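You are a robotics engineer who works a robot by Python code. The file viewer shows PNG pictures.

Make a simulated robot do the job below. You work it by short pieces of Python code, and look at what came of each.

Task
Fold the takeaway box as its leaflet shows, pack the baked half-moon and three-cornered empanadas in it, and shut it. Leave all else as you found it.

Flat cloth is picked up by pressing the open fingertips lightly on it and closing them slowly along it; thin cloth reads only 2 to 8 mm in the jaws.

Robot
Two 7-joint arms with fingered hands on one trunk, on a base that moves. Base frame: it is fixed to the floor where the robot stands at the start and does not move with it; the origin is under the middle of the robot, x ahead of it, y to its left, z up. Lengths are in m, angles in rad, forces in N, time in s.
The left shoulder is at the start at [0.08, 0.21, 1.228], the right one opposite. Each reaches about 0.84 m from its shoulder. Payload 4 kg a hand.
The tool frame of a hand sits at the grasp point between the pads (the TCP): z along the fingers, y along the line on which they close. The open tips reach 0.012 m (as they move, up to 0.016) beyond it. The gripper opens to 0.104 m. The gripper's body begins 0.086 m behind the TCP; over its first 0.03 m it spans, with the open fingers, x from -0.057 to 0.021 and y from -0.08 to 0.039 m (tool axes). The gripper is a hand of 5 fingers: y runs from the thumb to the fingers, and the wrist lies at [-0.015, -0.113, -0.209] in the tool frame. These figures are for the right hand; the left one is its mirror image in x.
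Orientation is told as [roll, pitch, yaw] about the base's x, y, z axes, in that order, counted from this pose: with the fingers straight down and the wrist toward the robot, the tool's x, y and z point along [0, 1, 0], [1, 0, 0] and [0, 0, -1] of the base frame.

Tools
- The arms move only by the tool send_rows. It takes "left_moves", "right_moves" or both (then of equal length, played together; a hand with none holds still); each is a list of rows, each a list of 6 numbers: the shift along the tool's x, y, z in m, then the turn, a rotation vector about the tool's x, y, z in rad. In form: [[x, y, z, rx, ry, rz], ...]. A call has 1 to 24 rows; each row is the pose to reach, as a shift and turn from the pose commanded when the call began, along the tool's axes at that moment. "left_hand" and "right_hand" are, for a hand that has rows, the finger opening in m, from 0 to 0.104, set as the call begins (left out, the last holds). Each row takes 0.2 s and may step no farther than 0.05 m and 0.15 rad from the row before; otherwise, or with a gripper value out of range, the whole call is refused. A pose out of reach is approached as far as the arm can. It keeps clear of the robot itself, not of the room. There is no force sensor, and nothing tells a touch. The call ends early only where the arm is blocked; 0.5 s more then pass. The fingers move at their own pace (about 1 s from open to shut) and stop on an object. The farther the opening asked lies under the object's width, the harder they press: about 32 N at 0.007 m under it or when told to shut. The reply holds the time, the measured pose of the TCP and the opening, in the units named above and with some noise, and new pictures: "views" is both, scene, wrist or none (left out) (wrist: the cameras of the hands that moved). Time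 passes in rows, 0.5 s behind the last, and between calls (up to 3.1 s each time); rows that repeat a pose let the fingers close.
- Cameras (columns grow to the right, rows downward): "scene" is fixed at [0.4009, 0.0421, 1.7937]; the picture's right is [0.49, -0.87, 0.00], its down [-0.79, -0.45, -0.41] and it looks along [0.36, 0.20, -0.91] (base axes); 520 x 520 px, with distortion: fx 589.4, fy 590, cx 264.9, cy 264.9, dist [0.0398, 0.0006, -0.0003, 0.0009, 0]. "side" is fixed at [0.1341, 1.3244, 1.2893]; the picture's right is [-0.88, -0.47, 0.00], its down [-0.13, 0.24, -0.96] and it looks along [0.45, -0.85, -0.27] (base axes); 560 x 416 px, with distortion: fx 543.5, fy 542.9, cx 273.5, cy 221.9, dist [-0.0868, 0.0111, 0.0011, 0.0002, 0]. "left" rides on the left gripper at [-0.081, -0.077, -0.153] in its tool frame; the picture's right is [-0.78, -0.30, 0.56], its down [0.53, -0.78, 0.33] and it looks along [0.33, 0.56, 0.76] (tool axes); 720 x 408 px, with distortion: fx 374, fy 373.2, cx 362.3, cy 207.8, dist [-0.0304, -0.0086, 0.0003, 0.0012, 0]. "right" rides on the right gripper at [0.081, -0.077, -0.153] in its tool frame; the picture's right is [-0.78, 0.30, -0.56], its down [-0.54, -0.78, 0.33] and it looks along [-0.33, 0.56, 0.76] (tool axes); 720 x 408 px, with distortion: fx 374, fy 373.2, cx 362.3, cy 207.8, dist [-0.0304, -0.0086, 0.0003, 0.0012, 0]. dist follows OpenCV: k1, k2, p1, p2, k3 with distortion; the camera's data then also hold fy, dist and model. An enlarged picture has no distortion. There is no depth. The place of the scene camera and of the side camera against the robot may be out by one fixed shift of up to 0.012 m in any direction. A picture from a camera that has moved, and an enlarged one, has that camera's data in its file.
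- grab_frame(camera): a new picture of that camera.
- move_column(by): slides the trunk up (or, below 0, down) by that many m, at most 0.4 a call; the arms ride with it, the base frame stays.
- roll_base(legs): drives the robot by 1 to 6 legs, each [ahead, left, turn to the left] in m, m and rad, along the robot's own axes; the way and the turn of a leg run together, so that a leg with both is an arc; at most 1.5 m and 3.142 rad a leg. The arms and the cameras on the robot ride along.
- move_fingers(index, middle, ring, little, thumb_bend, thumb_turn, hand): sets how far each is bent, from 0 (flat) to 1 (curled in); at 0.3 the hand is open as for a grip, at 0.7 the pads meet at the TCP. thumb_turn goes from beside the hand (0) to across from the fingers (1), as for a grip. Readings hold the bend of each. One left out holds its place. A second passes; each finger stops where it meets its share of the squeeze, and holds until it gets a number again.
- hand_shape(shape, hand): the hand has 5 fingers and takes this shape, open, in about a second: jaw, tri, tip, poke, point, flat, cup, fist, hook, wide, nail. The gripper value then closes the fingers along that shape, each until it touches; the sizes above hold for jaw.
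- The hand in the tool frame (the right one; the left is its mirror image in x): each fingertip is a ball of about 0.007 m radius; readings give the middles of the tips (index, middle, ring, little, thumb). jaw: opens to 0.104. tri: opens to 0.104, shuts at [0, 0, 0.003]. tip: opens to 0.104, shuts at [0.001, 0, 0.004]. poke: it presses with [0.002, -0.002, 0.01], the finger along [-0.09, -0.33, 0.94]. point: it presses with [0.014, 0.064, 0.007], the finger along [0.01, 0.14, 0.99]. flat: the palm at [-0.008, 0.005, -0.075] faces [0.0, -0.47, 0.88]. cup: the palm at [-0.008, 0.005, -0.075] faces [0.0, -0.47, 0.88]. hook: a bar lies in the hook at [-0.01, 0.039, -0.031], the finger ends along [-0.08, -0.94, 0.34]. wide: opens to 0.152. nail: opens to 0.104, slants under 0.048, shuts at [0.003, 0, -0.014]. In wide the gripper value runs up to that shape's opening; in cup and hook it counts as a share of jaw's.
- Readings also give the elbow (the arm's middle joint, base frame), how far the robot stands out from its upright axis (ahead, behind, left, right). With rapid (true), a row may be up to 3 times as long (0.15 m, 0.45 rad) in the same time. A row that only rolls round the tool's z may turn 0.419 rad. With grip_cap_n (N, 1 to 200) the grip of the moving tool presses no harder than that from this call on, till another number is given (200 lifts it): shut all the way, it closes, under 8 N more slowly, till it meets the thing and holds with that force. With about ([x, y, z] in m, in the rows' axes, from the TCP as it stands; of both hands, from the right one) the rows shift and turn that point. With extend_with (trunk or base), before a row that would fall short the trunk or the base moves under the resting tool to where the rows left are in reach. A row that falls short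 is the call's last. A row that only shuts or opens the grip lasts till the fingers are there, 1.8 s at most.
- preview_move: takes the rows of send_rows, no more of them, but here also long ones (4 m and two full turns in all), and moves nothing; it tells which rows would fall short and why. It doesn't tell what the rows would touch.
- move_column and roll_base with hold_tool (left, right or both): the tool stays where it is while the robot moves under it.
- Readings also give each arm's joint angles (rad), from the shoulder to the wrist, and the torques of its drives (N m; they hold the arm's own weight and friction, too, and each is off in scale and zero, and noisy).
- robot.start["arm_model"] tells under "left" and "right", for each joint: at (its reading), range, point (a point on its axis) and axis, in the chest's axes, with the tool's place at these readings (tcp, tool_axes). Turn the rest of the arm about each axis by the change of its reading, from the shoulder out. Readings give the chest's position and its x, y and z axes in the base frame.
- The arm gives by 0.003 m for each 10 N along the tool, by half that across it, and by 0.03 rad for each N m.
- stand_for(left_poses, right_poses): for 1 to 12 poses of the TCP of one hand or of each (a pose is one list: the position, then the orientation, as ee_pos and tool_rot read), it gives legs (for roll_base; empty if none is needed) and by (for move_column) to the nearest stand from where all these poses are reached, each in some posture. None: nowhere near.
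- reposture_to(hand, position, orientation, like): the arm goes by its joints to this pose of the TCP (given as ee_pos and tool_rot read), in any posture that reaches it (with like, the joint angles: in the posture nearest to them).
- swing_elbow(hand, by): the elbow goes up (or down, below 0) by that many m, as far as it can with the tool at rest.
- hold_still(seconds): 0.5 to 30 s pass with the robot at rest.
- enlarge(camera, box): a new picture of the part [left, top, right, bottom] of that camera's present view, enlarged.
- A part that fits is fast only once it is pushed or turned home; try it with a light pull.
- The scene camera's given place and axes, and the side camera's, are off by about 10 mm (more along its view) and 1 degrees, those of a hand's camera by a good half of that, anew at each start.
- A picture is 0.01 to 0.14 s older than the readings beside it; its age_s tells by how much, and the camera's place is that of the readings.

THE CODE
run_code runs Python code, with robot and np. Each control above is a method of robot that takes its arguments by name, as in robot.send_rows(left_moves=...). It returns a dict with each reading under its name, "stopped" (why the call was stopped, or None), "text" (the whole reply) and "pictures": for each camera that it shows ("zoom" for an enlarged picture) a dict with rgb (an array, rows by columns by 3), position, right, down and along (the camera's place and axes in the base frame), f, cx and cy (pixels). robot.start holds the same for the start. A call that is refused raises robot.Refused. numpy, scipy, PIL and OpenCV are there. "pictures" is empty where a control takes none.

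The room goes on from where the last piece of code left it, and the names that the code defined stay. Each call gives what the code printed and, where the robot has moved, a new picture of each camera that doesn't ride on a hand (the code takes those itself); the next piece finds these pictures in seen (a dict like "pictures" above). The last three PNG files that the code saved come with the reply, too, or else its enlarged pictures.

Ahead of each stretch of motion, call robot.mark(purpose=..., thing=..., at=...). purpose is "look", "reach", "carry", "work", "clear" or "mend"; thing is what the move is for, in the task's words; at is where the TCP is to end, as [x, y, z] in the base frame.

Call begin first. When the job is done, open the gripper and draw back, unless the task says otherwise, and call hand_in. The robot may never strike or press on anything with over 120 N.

Request:
begin()

```text
The code runs in /workdir/runs/start0.
clock: 0.0
left_ee_pos: [0.4291, 0.2255, 0.998]
left_tool_rot: [0.0, 0.002, -0.001]
left_width: 0.1039
left_shape: jaw
left_bend: [0.3, 0.3, 0.3, 0.3, 0.3, 0.97]
left_fingertips: [[-0.0065, 0.0579, 0.0028], [0.0109, 0.0586, 0.0043], [0.0276, 0.0603, -0.0001], [0.0425, 0.0567, -0.0188], [-0.0005, -0.0597, 0.0024]]
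left_joint angles: [0.129, 0.389, 0.007, 2.197, 0.086, -1.943, -0.079]
left_joint torques: [-0.19, 6.84, -0.02, 3.76, 0.1, 0.96, -0.02]
left_elbow: [0.1728, 0.2192, 0.9433]
right_ee_pos: [0.4359, -0.1335, 1.0095]
right_tool_rot: [-0.001, 0.001, 0.0]
right_width: 0.1038
right_shape: jaw
right_bend: [0.3, 0.3, 0.3, 0.3, 0.3, 0.97]
right_fingertips: [[0.0051, 0.0581, 0.0033], [-0.0108, 0.0588, 0.0044], [-0.0282, 0.0586, -0.0004], [-0.0434, 0.0568, -0.019], [-0.0003, -0.0586, 0.0027]]
right_joint angles: [-0.133, 0.461, -0.136, 2.161, -0.113, -1.988, 0.194]
right_joint torques: [0.26, 8.16, 0.01, 3.11, -0.15, 0.85, -0.02]
right_elbow: [0.1948, -0.1956, 0.9515]
trunk travel left (down, up): [-0.603, 0.237]
robot x, y, heading: [-0.0002, -0.0032, 0.002]
stands out: [0.511, 0.27, 0.29, 0.282]
chest position: [0.0036, 0.0006, 1.2276]
chest axes: [[1.0, 0.0, -0.0021], [0.0, 1.0, -0.0002], [0.0021, 0.0002, 1.0]]
at 0 s; pictures: scene, side
```

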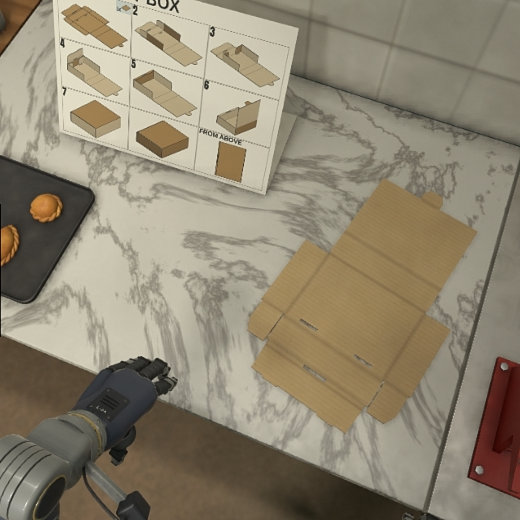

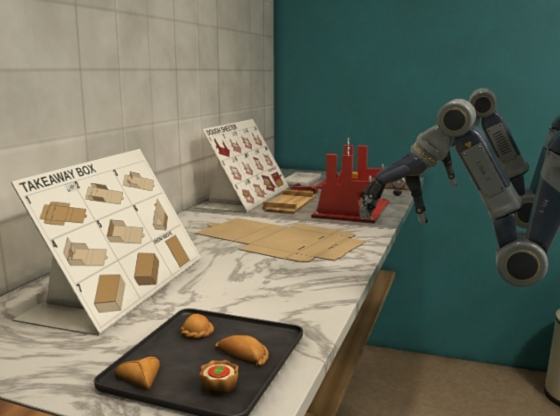

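```python
from PIL import Image
import cv2, json
def save(p,name,scale=1):
    im=Image.fromarray(np.asarray(p['rgb']).astype(np.uint8))
    if scale!=1: im=im.resize((int(im.width*scale),int(im.height*scale)),Image.LANCZOS)
    im.save(name)
print(robot.start.keys())
print(robot.start['arm_model'])
r=robot.enlarge(camera='scene',box=[40,0,310,210]); print(r['text']); save(r['pictures']['zoom'],'a.png')
z=r['pictures']['zoom']; print({k:v for k,v in z.items() if k!='rgb'}, z['rgb'].shape)
r=robot.enlarge(camera='side',box=[0,140,210,340]); save(r['pictures']['zoom'],'b.png')
r=robot.enlarge(camera='scene',box=[230,170,500,440]); save(r['pictures']['zoom'],'c.png')
```

```text
dict_keys(['stopped', 'text', 'clock', 'left_ee_pos', 'left_tool_rot', 'left_width', 'left_shape', 'left_bend', 'left_fingertips', 'left_joint angles', 'left_joint torques', 'left_elbow', 'right_ee_pos', 'right_tool_rot', 'right_width', 'right_shape', 'right_bend', 'right_fingertips', 'right_joint angles', 'right_joint torques', 'right_elbow', 'trunk travel left (down, up)', 'robot x, y, heading', 'stands out', 'chest position', 'chest axes', 'pictures', 'arm_model'])
{'left': {'at': [0.12968, 0.38834, 0.00628, 2.19824, 0.08552, -1.94308, -0.07871], 'range': [[-1.8675, 1.8675], [-1.15192, 2.16421], [-2.56563, 2.56563], [0.03491, 2.56563], [-2.86234, 2.86234], [-2.00713, 2.00713], [-3.00197, 3.00197]], 'point': [[0.0773, 0.2097, 0.0703], [0.0774, 0.2097, 0.0003], [0.1114, 0.2141, -0.0829], [0.1723, 0.222, -0.2847], [0.2054, 0.2267, -0.1925], [0.3115, 0.2416, -0.0189], [0.3538, 0.2416, -0.0747]], 'axis': [[-0.0021, -0.0002, 1.0], [0.1294, -0.9916, 0.0], [-0.3775, -0.0492, 0.9247], [0.1352, -0.9908, 0.0025], [-0.5201, -0.0731, -0.851], [0.0626, -0.9969, 0.0473], [-0.6043, -0.0001, 0.7967]], 'slides':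 [False, False, False, False, False, False, False], 'tcp': [0.4256, 0.2266, -0.2278], 'tool_axes': [[0.0, 1.0, 0.0002], [1.0, 0.0, 0.0032], [0.0032, 0.0002, -1.0]]}, 'right': {'at': [-0.13247, 0.46094, -0.13596, 2.16054, -0.11327, -1.9888, 0.19373], 'range': [[-1.8675, 1.8675], [-1.15192, 2.16421], [-2.56563, 2.56563], [0.03491, 2.56563], [-2.86234, 2.86234], [-2.00713, 2.00713], [-3.00197, 3.00197]], 'point': [[0.0773, -0.2103, 0.0702], [0.0774, -0.2103, 0.0002], [0.1173, -0.205, -0.0803], [0.193, -0.1976, -0.2771], [0.2211, -0.1845, -0.184], [0.3169, -0.1486, -0.0075], [0.3592, -0.1486, -0.0633]], 'axis': [[0.0021, 0.0002, -1.0], [0.1321, -0.9912, 0.0], [0.4427, 0.0589, -0.8947], [0.251, -0.9661, 0.0606], [0.4693, 0.1762, 0.8653], [0.1537, -0.9812, 0.1164], [0.6043, 0.0001, -0.7968]], 'slides': [False, False, False, False, False, False, False], 'tcp': [0.431, -0.1335, -0.2164], 'tool_axes': [[-0.0002, 1.0, -0.0001], [1.0, 0.0002, 0.0031], [0.0031, -0.0001, -1.0]]}}
1.93 times; it has an f, cx and cy of its own
{'position': array([0.4009, 0.0421, 1.7937]), 'right': array([ 0.4936, -0.8697,  0.    ]), 'down': array([-0.7924, -0.4498, -0.4121]), 'along': array([ 0.3583,  0.2034, -0.9112]), 'f': 1140.1, 'cx': 432.8, 'cy': 508.6, 'age_s': 0.097} (520, 520, 3)
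at 0 s; pictures: a.png, b.png, c.png
```

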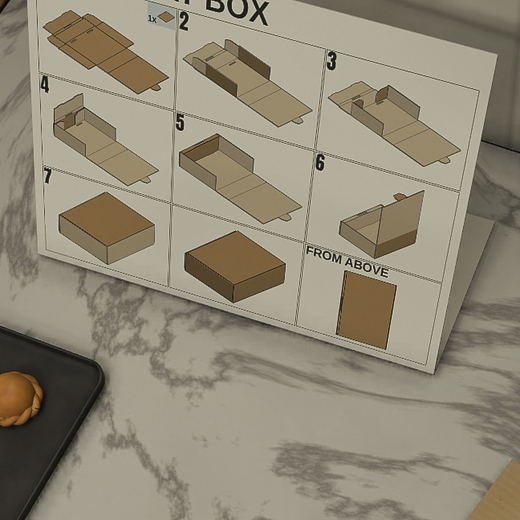

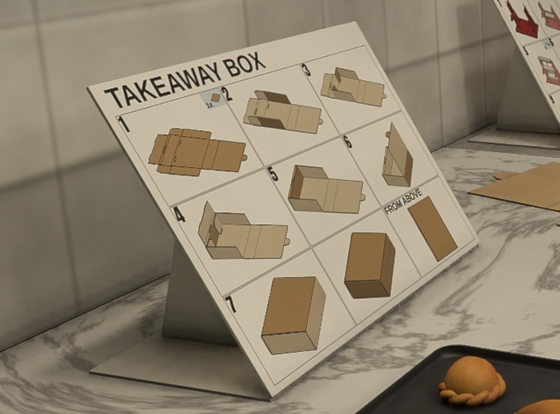

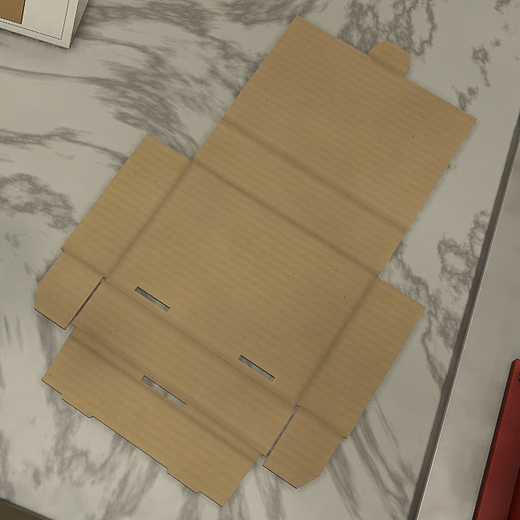

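```python
def zoom(cam,box,name,scale=1):
    r=robot.enlarge(camera=cam,box=box); z=r['pictures']['zoom']; save(z,name,scale); return z
zoom('scene',[52,0,142,90],'a.png',1.6)
zoom('scene',[125,10,215,100],'b.png',1.6)
zoom('scene',[200,25,290,115],'c.png',1.6)
```

```text
at 0 s; pictures: a.png, b.png, c.png
```

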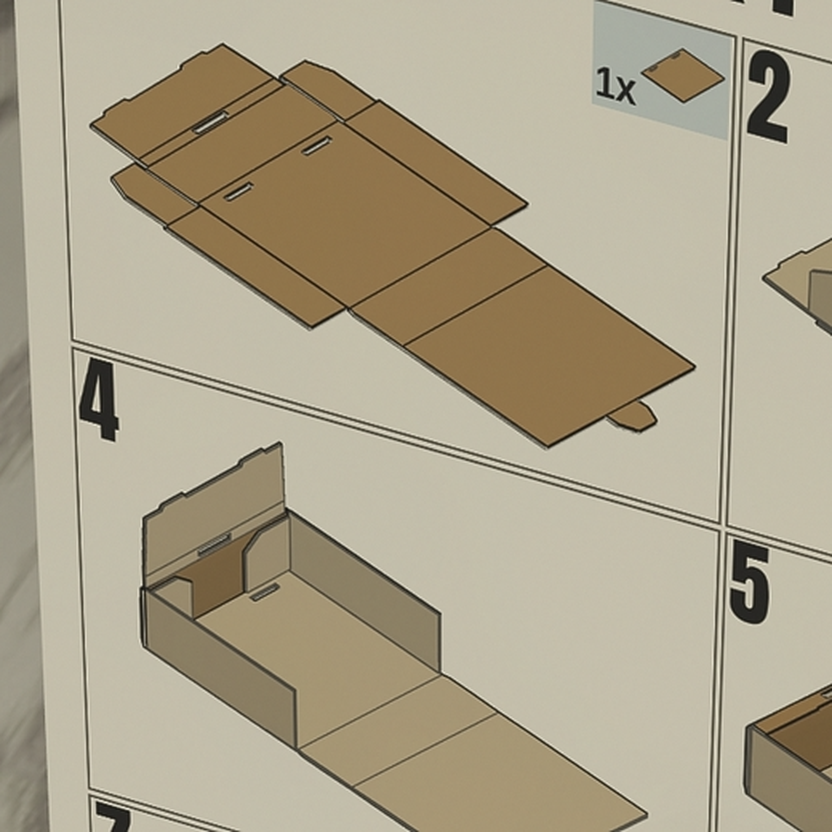

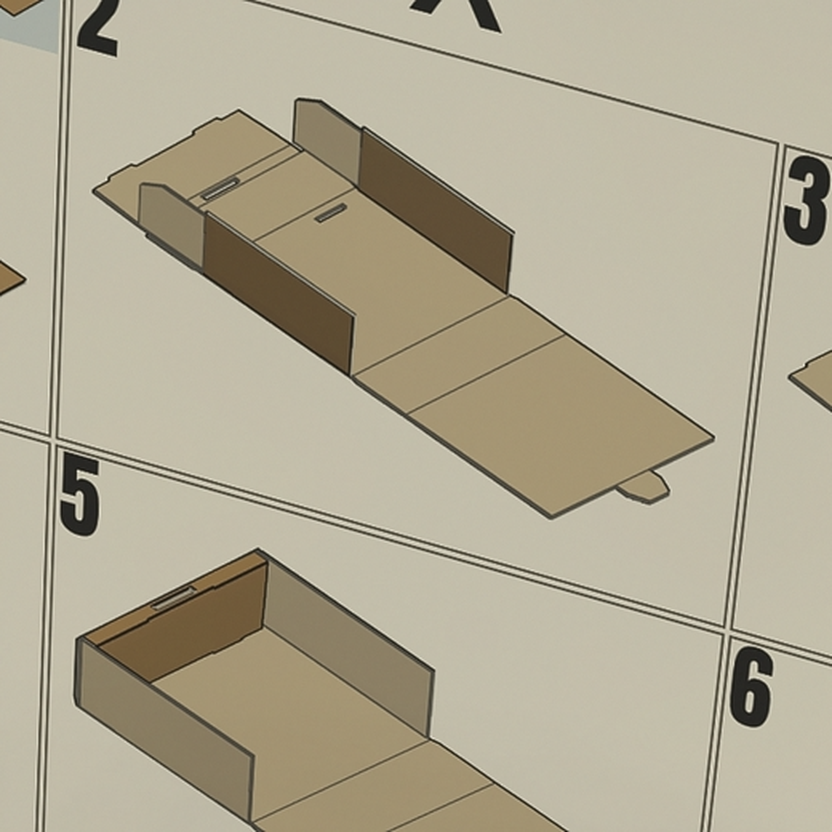

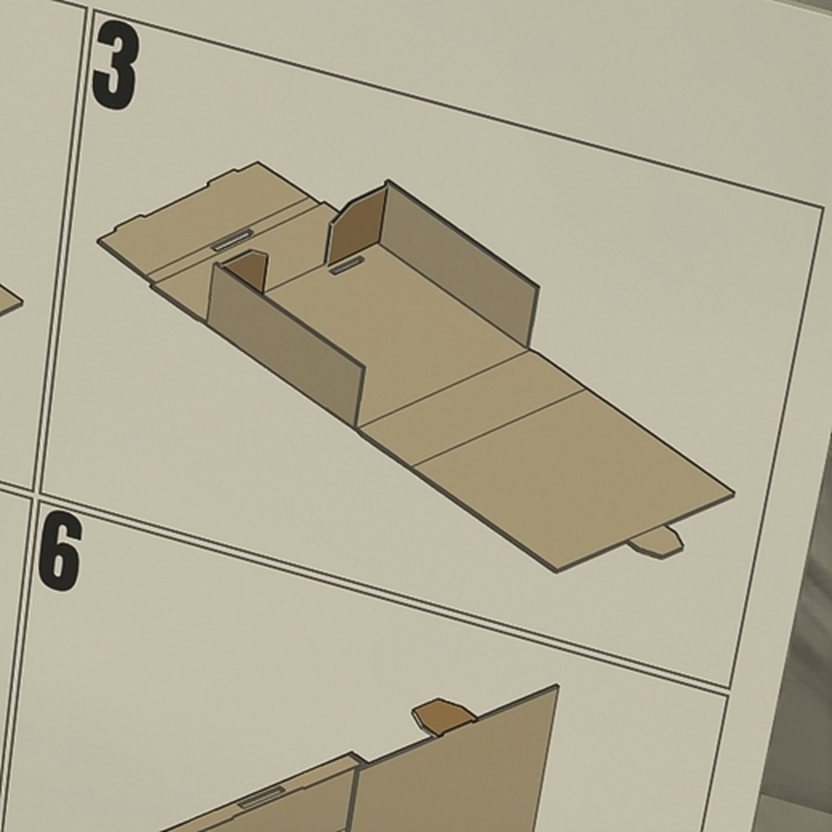

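```python
zoom('scene',[55,42,145,132+12],'a.png',1.6)
zoom('scene',[120,60,220,160],'b.png',1.6)
zoom('scene',[190,85,290,185],'c.png',1.6)
```

```text
at 0 s; pictures: a.png, b.png, c.png
```

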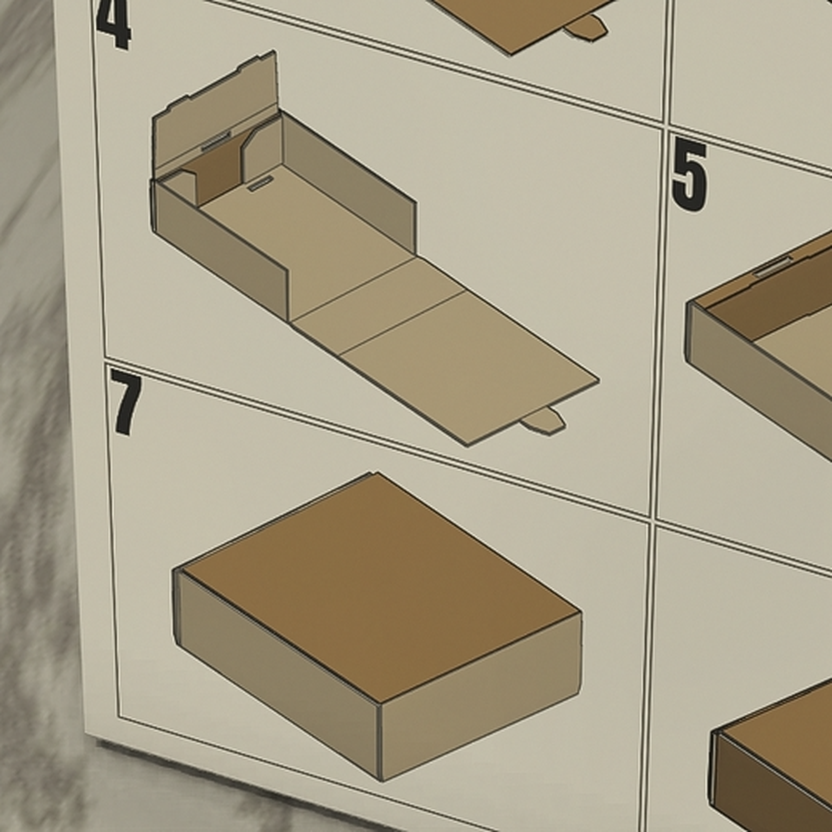

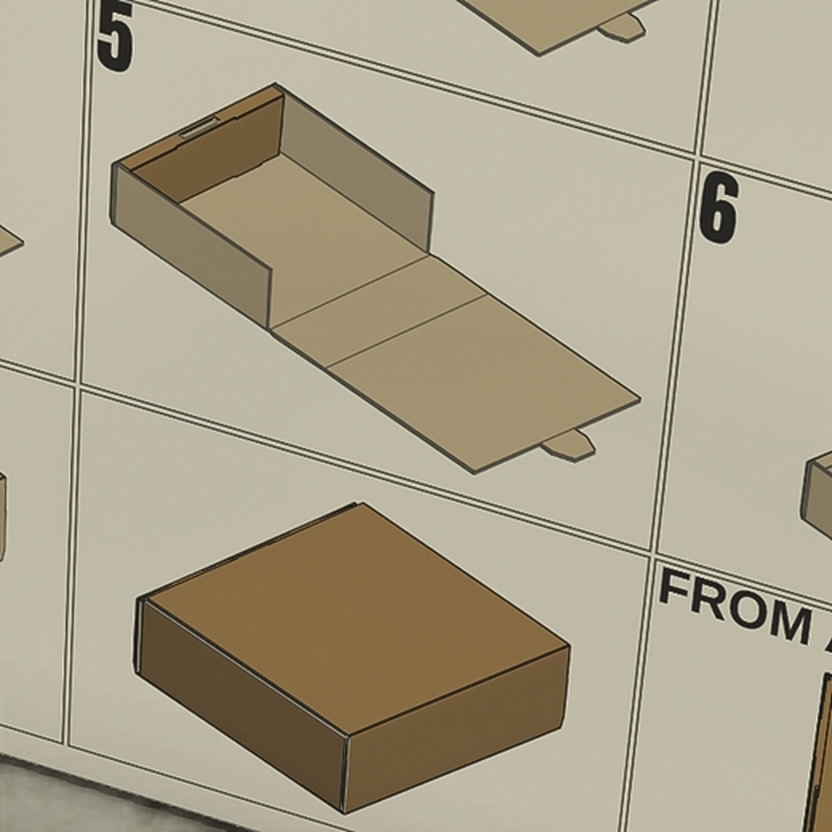

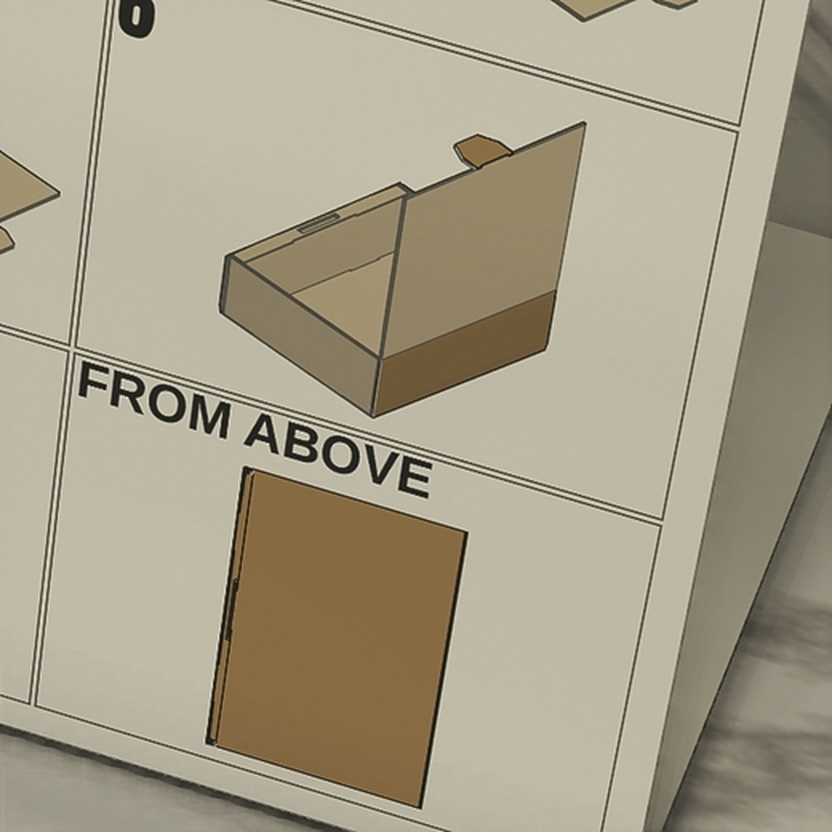

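```python
zoom('side',[85,295,310,416],'a.png',1.6)
zoom('side',[190,190,380,290],'b.png',1.6)
zoom('scene',[0,150,150,310],'c.png',1.6)
```

```text
at 0 s; pictures: a.png, b.png, c.png
```

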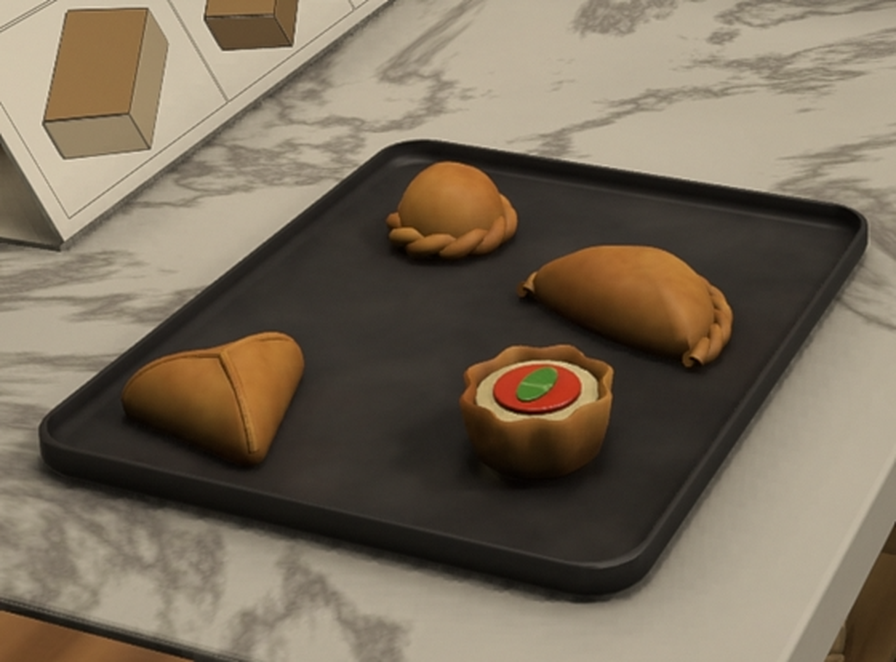

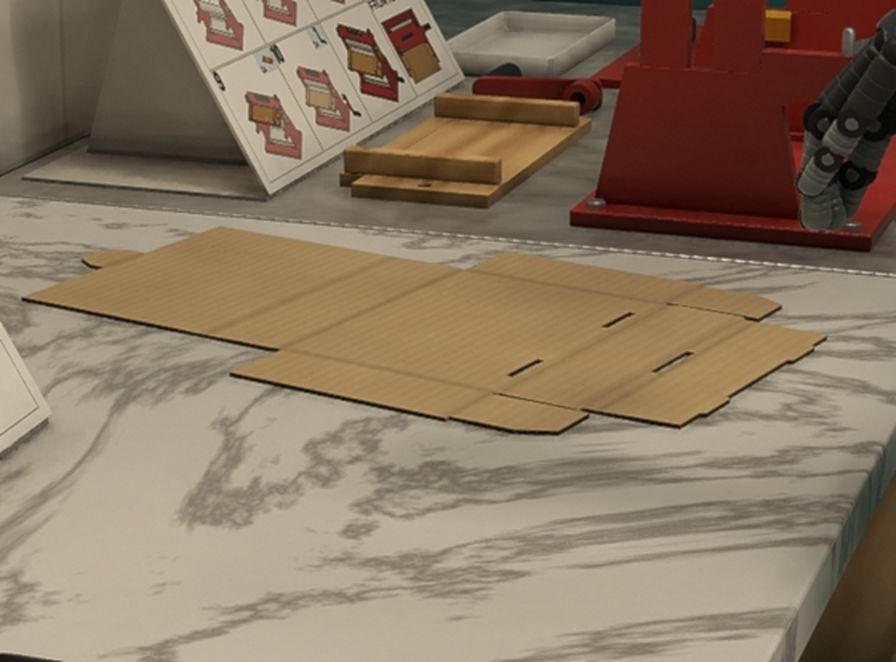

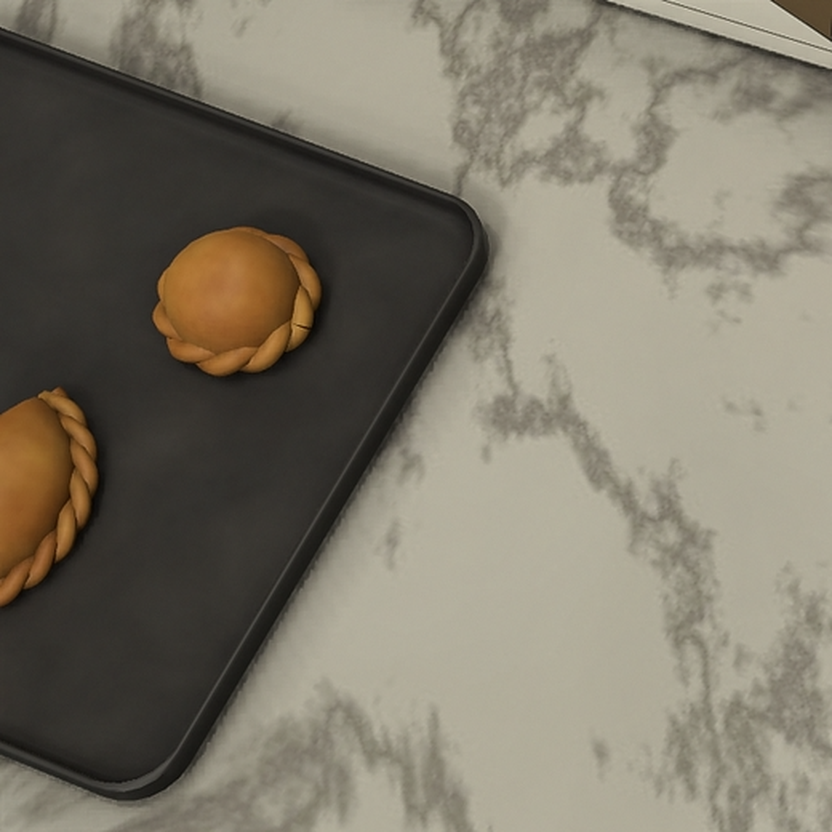

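```python
from scipy.spatial.transform import Rotation as Rot
np.set_printoptions(precision=4,suppress=True,linewidth=160)
pl=robot.grab_frame(camera='left'); pr=robot.grab_frame(camera='right')
print(pl['text']); print(pr['text'])
pl=pl['pictures']['left']; pr=pr['pictures']['right']
print({k:v for k,v in pl.items() if k!='rgb'})
save(pl,'a.png',1.5); save(pr,'b.png',1.5)
print({k:v for k,v in robot.start['pictures']['scene'].items() if k!='rgb'})
print({k:v for k,v in robot.start['pictures']['side'].items() if k!='rgb'})
```

```text
taken
taken
{'position': array([0.3534, 0.1451, 1.1501]), 'right': array([-0.2958, -0.7761, -0.5571]), 'down': array([-0.777 ,  0.5347, -0.3322]), 'along': array([ 0.5556,  0.3346, -0.7612]), 'f': 374.0, 'cx': 362.3, 'cy': 207.8, 'fy': 373.2, 'dist': array([-0.0304, -0.0086,  0.0003,  0.0012,  0.    ]), 'model': 'radial', 'age_s': 0.048}
{'position': array([0.4009, 0.0421, 1.7937]), 'right': array([ 0.4936, -0.8697,  0.    ]), 'down': array([-0.7924, -0.4498, -0.4121]), 'along': array([ 0.3583,  0.2034, -0.9112]), 'f': 589.4, 'cx': 264.9, 'cy': 264.9, 'fy': 590.0, 'dist': array([ 0.0398,  0.0006, -0.0003,  0.0009,  0.    ]), 'model': 'radial', 'age_s': 0.097}
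{'position': array([0.1341, 1.3244, 1.2893]), 'right': array([-0.8821, -0.4711,  0.    ]), 'down': array([-0.1263,  0.2365, -0.9634]), 'along': array([ 0.4539, -0.8498, -0.2682]), 'f': 543.5, 'cx': 273.5, 'cy': 221.9, 'fy': 542.9, 'dist': array([-0.0868,  0.0111,  0.0011,  0.0002,  0.    ]), 'model': 'radial', 'age_s': 0.056}
at 0 s; pictures: a.png, b.png
```

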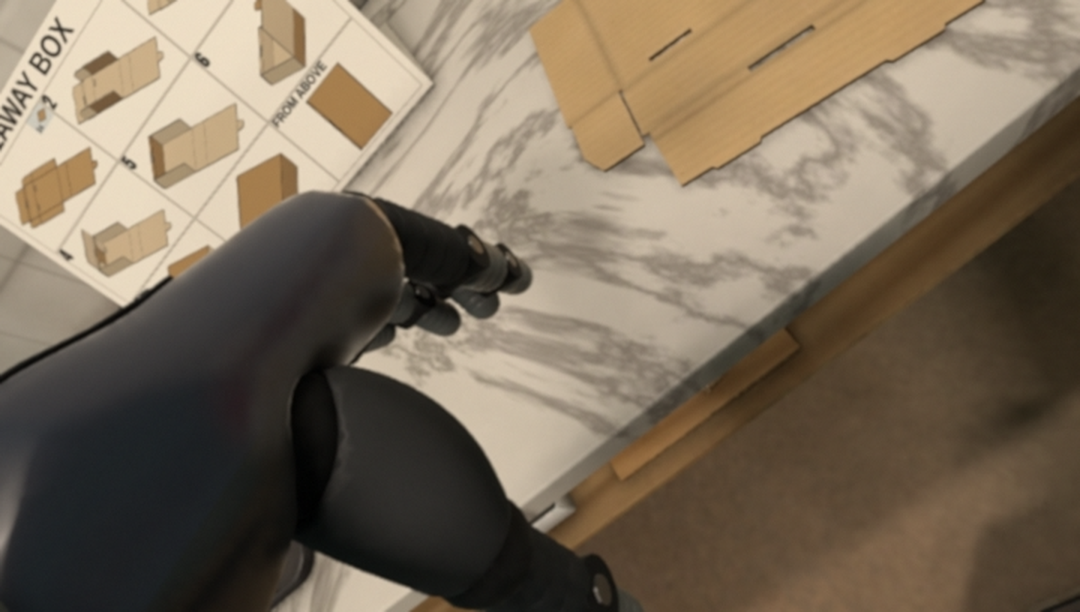

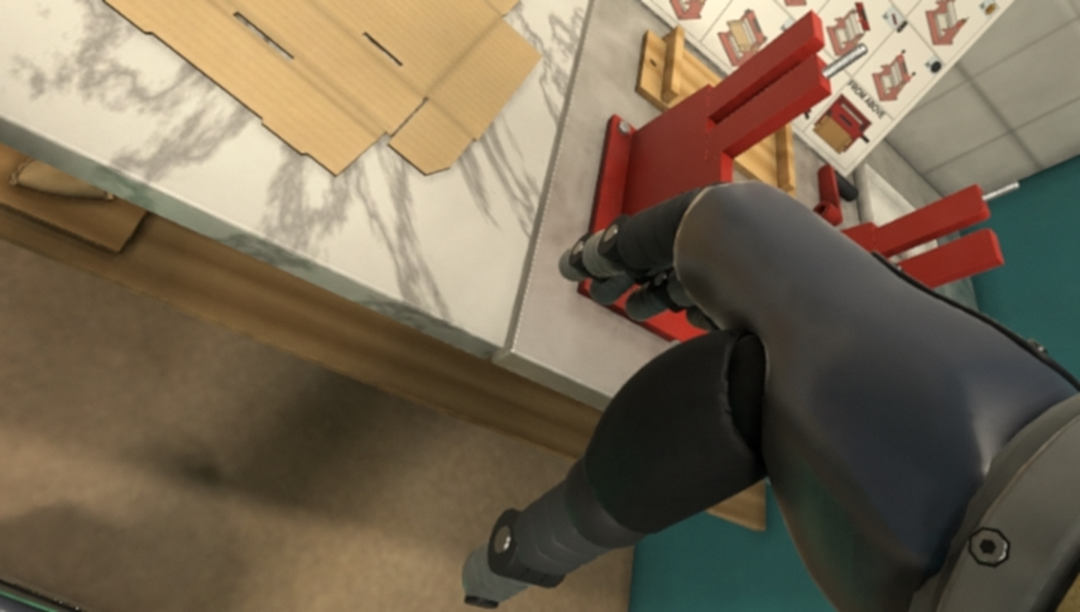

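```python
def ray(p,uv):
    uv=np.array(uv,float)
    fx=p['f']; fy=p.get('fy',fx)
    K=np.array([[fx,0,p['cx']],[0,fy,p['cy']],[0,0,1]])
    d=p.get('dist',None)
    if d is not None:
        n=cv2.undistortPoints(uv.reshape(1,1,2),K,np.array(d,float)).ravel()
    else: n=np.array([(uv[0]-p['cx'])/fx,(uv[1]-p['cy'])/fy])
    v=np.array(p['along'])+n[0]*np.array(p['right'])+n[1]*np.array(p['down'])
    return np.array(p['position'],float),v/np.linalg.norm(v)
def onz(p,uv,z):
    o,v=ray(p,uv); return o+v*(z-o[2])/v[2]
def proj(p,X):
    X=np.atleast_2d(np.array(X,float))-np.array(p['position'])
    c=np.stack([X@np.array(p['right']),X@np.array(p['down']),X@np.array(p['along'])],1)
    x=c[:,0]/c[:,2]; y=c[:,1]/c[:,2]
    d=p.get('dist',None)
    if d is not None:
        k1,k2,p1,p2,k3=d; r2=x*x+y*y; rad=1+k1*r2+k2*r2**2+k3*r2**3
        x,y=x*rad+2*p1*x*y+p2*(r2+2*x*x), y*rad+p1*(r2+2*y*y)+2*p2*x*y
    return np.stack([p['f']*x+p['cx'],p.get('fy',p['f'])*y+p['cy']],1)
def tri(obs):
    A=np.zeros((3,3));b=np.zeros(3);rs=[]
    for p,uv in obs:
        o,v=ray(p,uv);M=np.eye(3)-np.outer(v,v);A+=M;b+=M@o;rs.append((o,M))
    X=np.linalg.solve(A,b)
    return X,[float(np.linalg.norm(M@(X-o))) for o,M in rs]
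zs=zoom('scene',[240,170,500,440],'a.png',2)
zl=zoom('left',[340,0,680,140],'b.png',1.6)
zr=zoom('right',[60,0,380,130],'c.png',1.6)
print(zs['rgb'].shape,zl['rgb'].shape,zr['rgb'].shape)
```

```text
(520, 520, 3) (411, 720, 3) (411, 720, 3)
at 0 s; pictures: a.png, b.png, c.png
```

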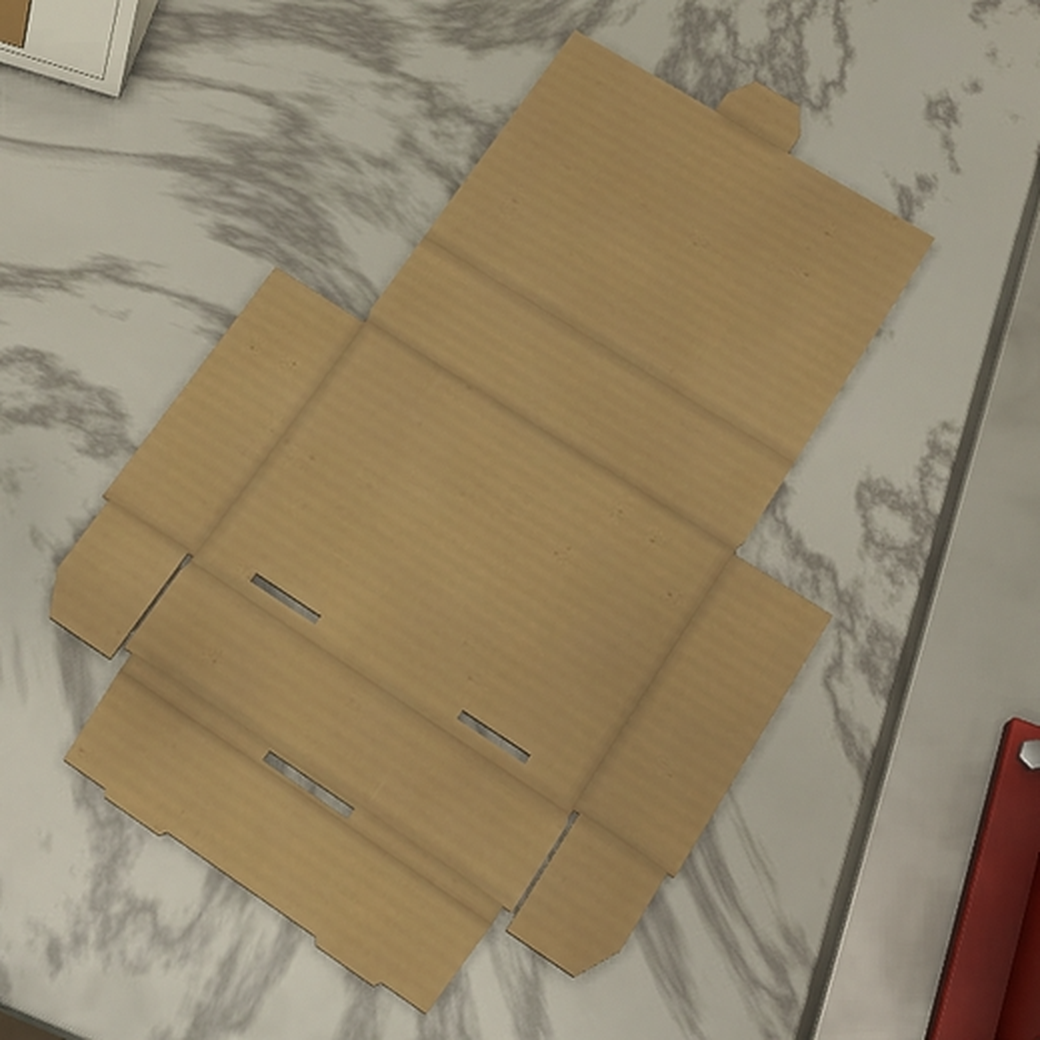

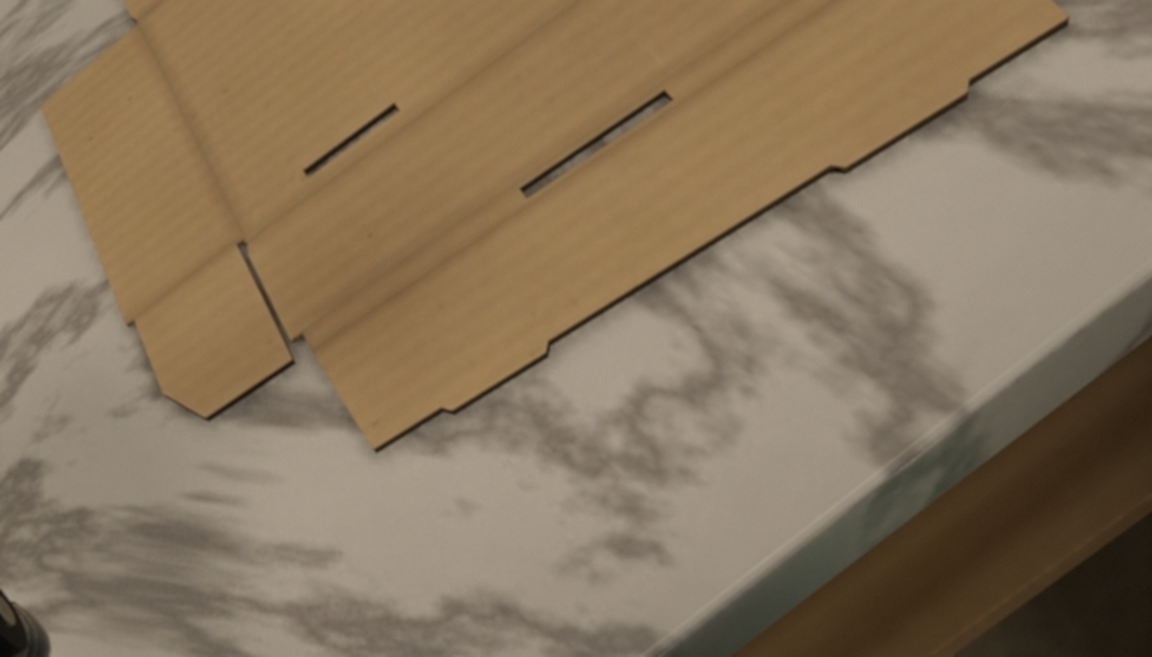

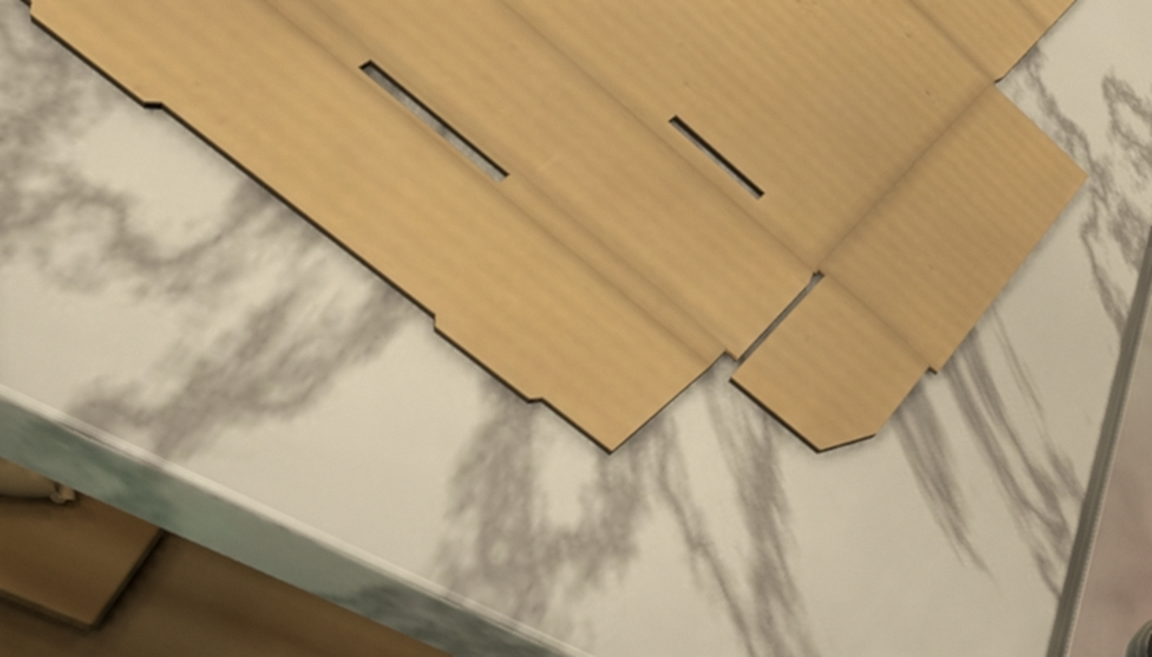

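```python
zd=zoom('side',[190,190,380,290],'a.png',2)
S=lambda u,v:(zs,((u+.5)/2-.5,(v+.5)/2-.5))
L=lambda u,v:(zl,((u+.5)/1.6-.5,(v+.5)/1.6-.5))
Rr=lambda u,v:(zr,((u+.5)/1.6-.5,(v+.5)/1.6-.5))
D=lambda u,v:(zd,((u+.5)/1.6-.5,(v+.5)/1.6-.5))
feat={
'innerL':[S(65,760),L(376,449),D(681,425)],
'innerR':[S(425,1012),L(1067,18),Rr(610,450),D(826,338)],
'sideLback':[S(276,267),L(42,106),D(230,373)],
'sideRback':[S(830,615),Rr(1087,176),D(505,253)],
'earLin':[S(110,657),L(293,360),D(587,415)],
'earRin':[S(507,930),Rr(731,378),D(748,318)],
'earLout':[S(50,618),L(207,416),D(557,432)],
'earRout':[S(574,975),Rr(818,449),D(781,307)],
'lidL':[S(577,31),D(22,297)],
'lidR':[S(934,238),D(219,227)],
'slotTopL':[S(266,755),L(523,191),Rr(366,64),D(656,370)],
'slotTopR':[S(351,812),L(668,95),Rr(505,177),D(690,353)],
'cornL':[S(190,556),L(242,243)],
'cornR':[S(575,813),Rr(818,273)],
}
for k,o in feat.items():
    X,e=tri(o); print(k,X,np.round(e,4))
for k in ['innerR','slotTopL','slotTopR']:
    X,e=tri(feat[k][1:3]); print('hands',k,X,e)
```

```text
innerL [0.5935 0.166  0.8523] [0.0175 0.0137 0.0074]
innerR [ 0.5757 -0.0154  0.8544] [0.0212 0.0146 0.0068 0.0079]
sideLback [0.8437 0.199  0.8534] [0.0149 0.0117 0.0083]
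sideRback [ 0.8141 -0.0853  0.8524] [0.013  0.0098 0.0072]
earLin [0.6429 0.1719 0.8518] [0.0169 0.0135 0.0072]
earRin [ 0.6262 -0.0237  0.8504] [0.0138 0.0114 0.0051]
earLout [0.6459 0.2037 0.8517] [0.0161 0.0126 0.0074]
earRout [ 0.6206 -0.0552  0.8516] [0.0149 0.0114 0.0085]
lidL [1.0253 0.1425 0.8551] [0.0085 0.0085]
lidR [ 1.0052 -0.048   0.8548] [0.0079 0.0079]
slotTopL [0.6382 0.0899 0.853 ] [0.0204 0.0123 0.0058 0.0071]
slotTopR [0.6343 0.0478 0.8527] [0.0204 0.0133 0.0057 0.0072]
cornL [0.7043 0.1653 0.8534] [0.0143 0.0143]
cornR [ 0.6936 -0.026   0.8388] [0.0109 0.0109]
hands innerR [ 0.5661 -0.0234  0.8683] [0.0012682628021882054, 0.0012682628021880426]
hands slotTopL [0.6294 0.0795 0.8623] [0.00013336039892518364, 0.00013336039892517657]
hands slotTopR [0.6239 0.0383 0.8646] [0.0004373026180685383, 0.00043730261806854104]
at 0 s; pictures: a.png
```

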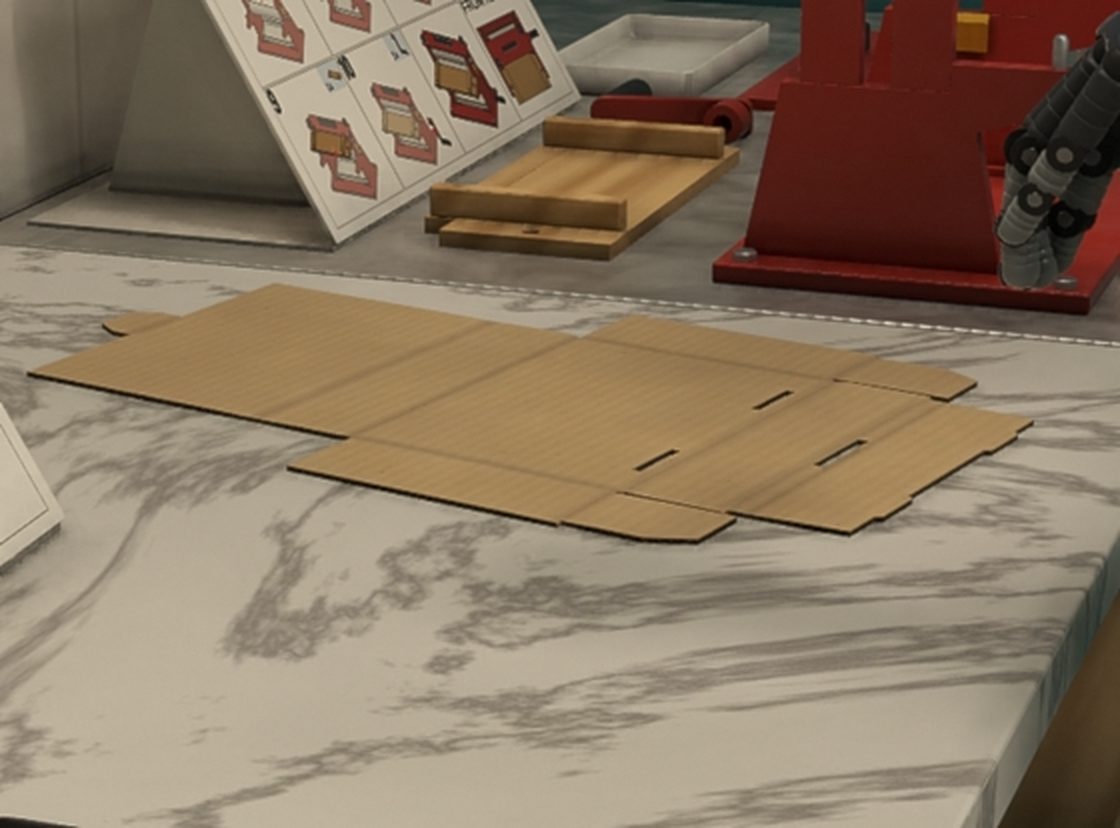

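```python
zoom('side',[232,235,325,295],'a.png',2)
zoom('side',[350,160,460,240],'b.png',2)
zoom('right',[290,320,410,408],'c.png',1.4)
```

```text
at 0 s; pictures: a.png, b.png, c.png
```

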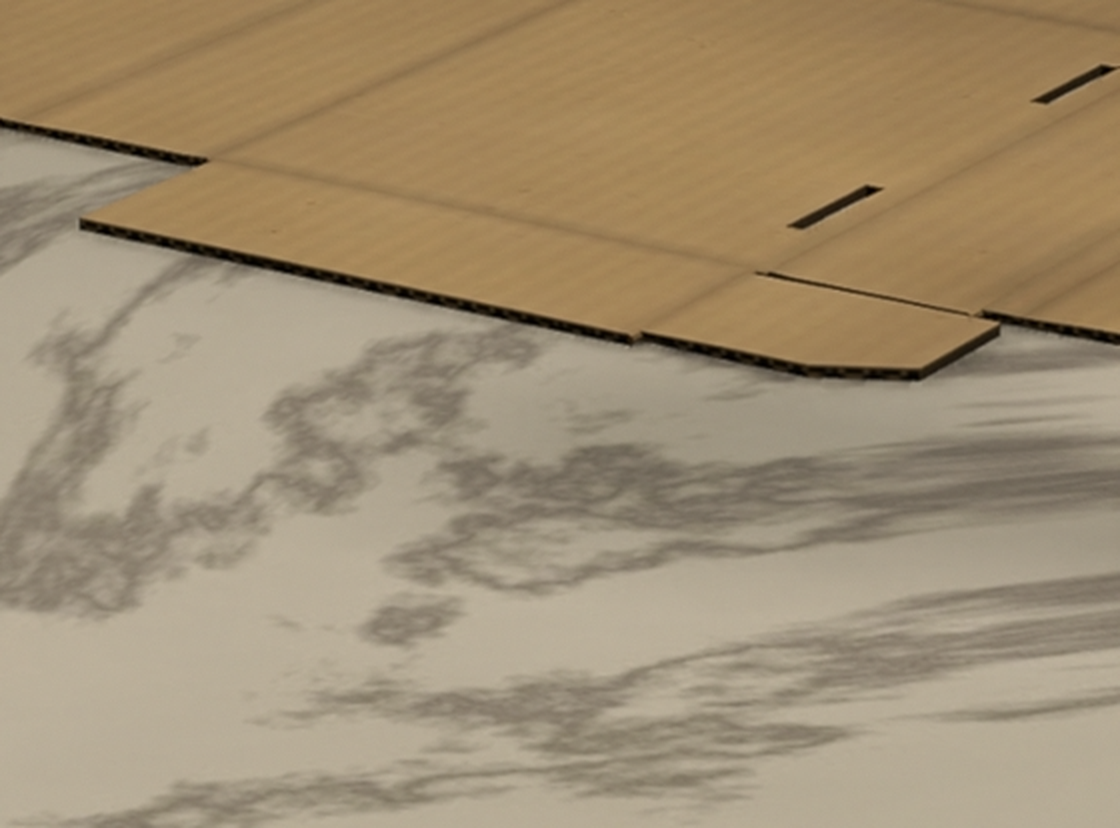

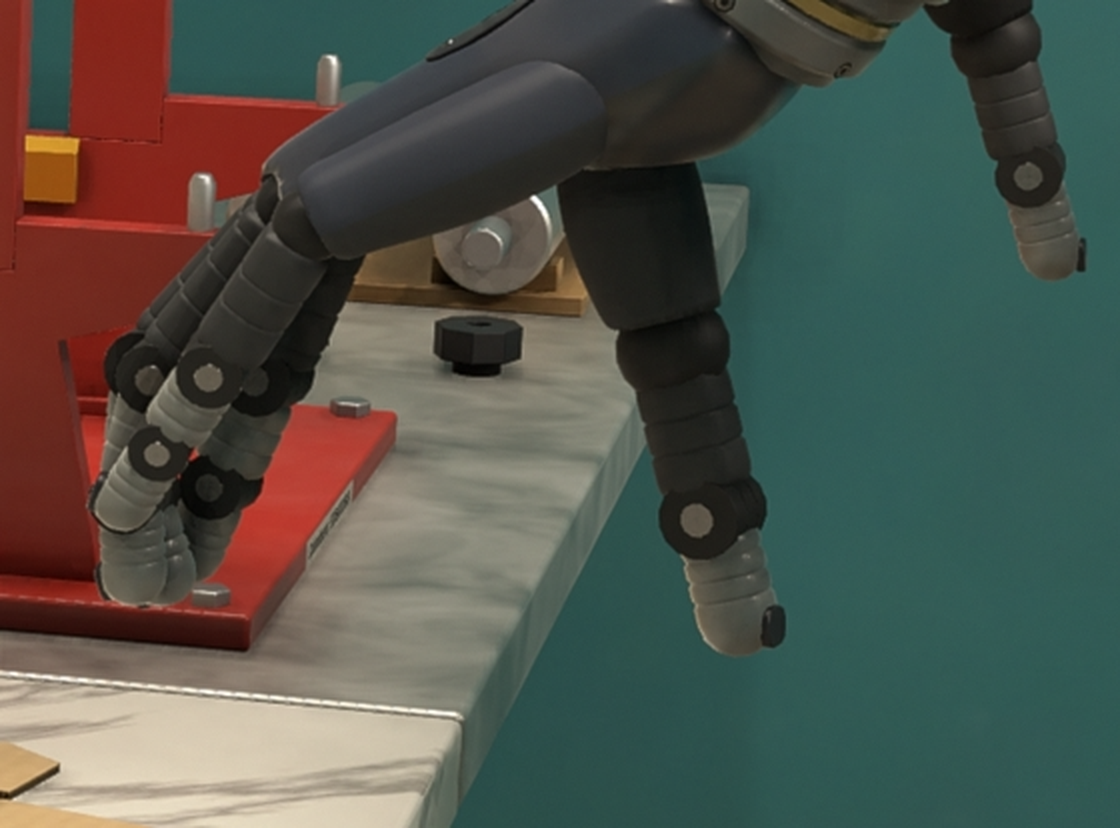

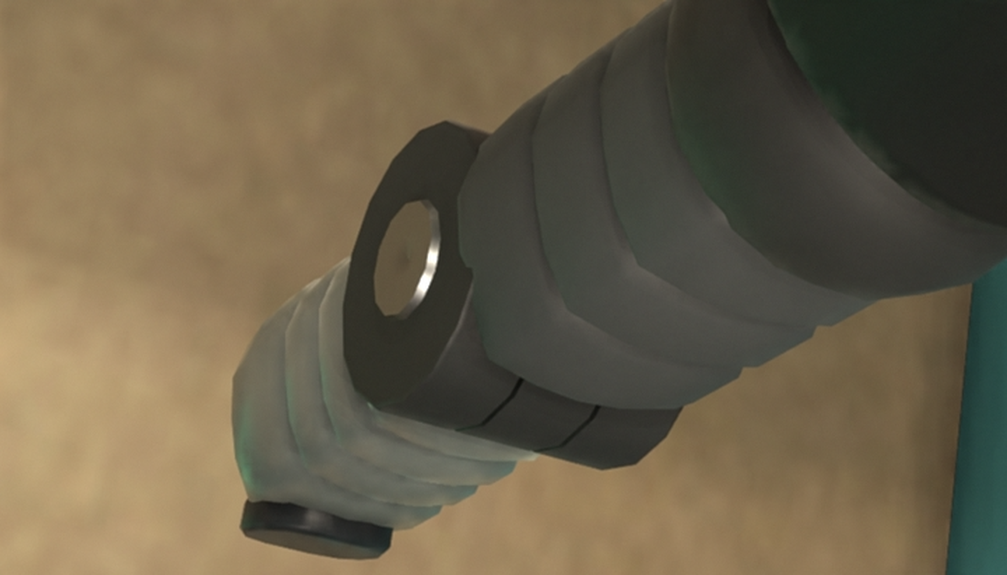

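```python
from scipy.optimize import least_squares
R0=np.array([[0,1,0],[1,0,0],[0,0,-1.]]).T
def rpy2R(rpy): return Rot.from_euler('xyz',rpy).as_matrix()@R0
def R2rpy(R): return Rot.from_matrix(R@R0.T).as_euler('xyz')
CAL={c:np.zeros(6) for c in ['scene','side','left','right']}
def cor(p,cam,cal=None):
    c=(cal or CAL)[cam]
    Rc=np.stack([p['right'],p['down'],p['along']],1)
    U,_,Vt=np.linalg.svd(Rc); Rc=U@Vt
    q=dict(p); q['position']=np.array(p['position'])+Rc@c[:3]
    Rn=Rc@Rot.from_rotvec(c[3:]).as_matrix()
    q['right'],q['down'],q['along']=Rn[:,0],Rn[:,1],Rn[:,2]
    return q
def tips_world(r,h):
    return np.array(r[h+'_ee_pos'])+np.array(r[h+'_fingertips'])@rpy2R(r[h+'_tool_rot']).T
st=robot.start
TL=tips_world(st,'left'); TR=tips_world(st,'right'); print(TL,TR)
def overlay(p,pts,name,scale=2,rad=0.007,cam=None,lines=()):
    q=cor(p,cam) if cam else p
    im=np.ascontiguousarray(cv2.resize(np.asarray(p['rgb']).astype(np.uint8),None,fx=scale,fy=scale,interpolation=cv2.INTER_CUBIC))
    for X in pts:
        uv=(proj(q,X)[0]+.5)*scale-.5
        d=(np.array(X)-q['position'])@q['along']
        cv2.circle(im,(int(round(uv[0]*16)),int(round(uv[1]*16))),max(16,int(16*scale*q['f']*rad/d)),(0,255,0),1,cv2.LINE_AA,4)
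    for ln in lines:
        uv=(proj(q,np.array(ln))+.5)*scale-.5
        cv2.polylines(im,[np.round(uv*16).astype(np.int32)],False,(255,0,0),1,cv2.LINE_AA,4)
    Image.fromarray(im).save(name)
z1=zoom('side',[350,160,460,240],'b.png',2); overlay(z1,list(TL)+list(TR),'a.png')
z2=zoom('scene',[90,340,200,480],'b.png',2); overlay(z2,list(TL),'b.png')
overlay(pl,list(TL),'l.png',1.5); overlay(pr,list(TR),'r.png',1.5)
Image.fromarray(np.vstack([np.array(Image.open('l.png')),np.array(Image.open('r.png'))])).save('c.png')
```

```text
[[0.487  0.2189 0.9951]
 [0.4877 0.2363 0.9936]
 [0.4894 0.253  0.998 ]
 [0.4859 0.2679 1.0167]
 [0.3694 0.2251 0.9957]] [[ 0.494  -0.1284  1.0061]
 [ 0.4947 -0.1443  1.0051]
 [ 0.4945 -0.1617  1.0099]
 [ 0.4927 -0.1769  1.0285]
 [ 0.3773 -0.1338  1.0069]]
at 0 s; pictures: l.png, r.png, c.png
```

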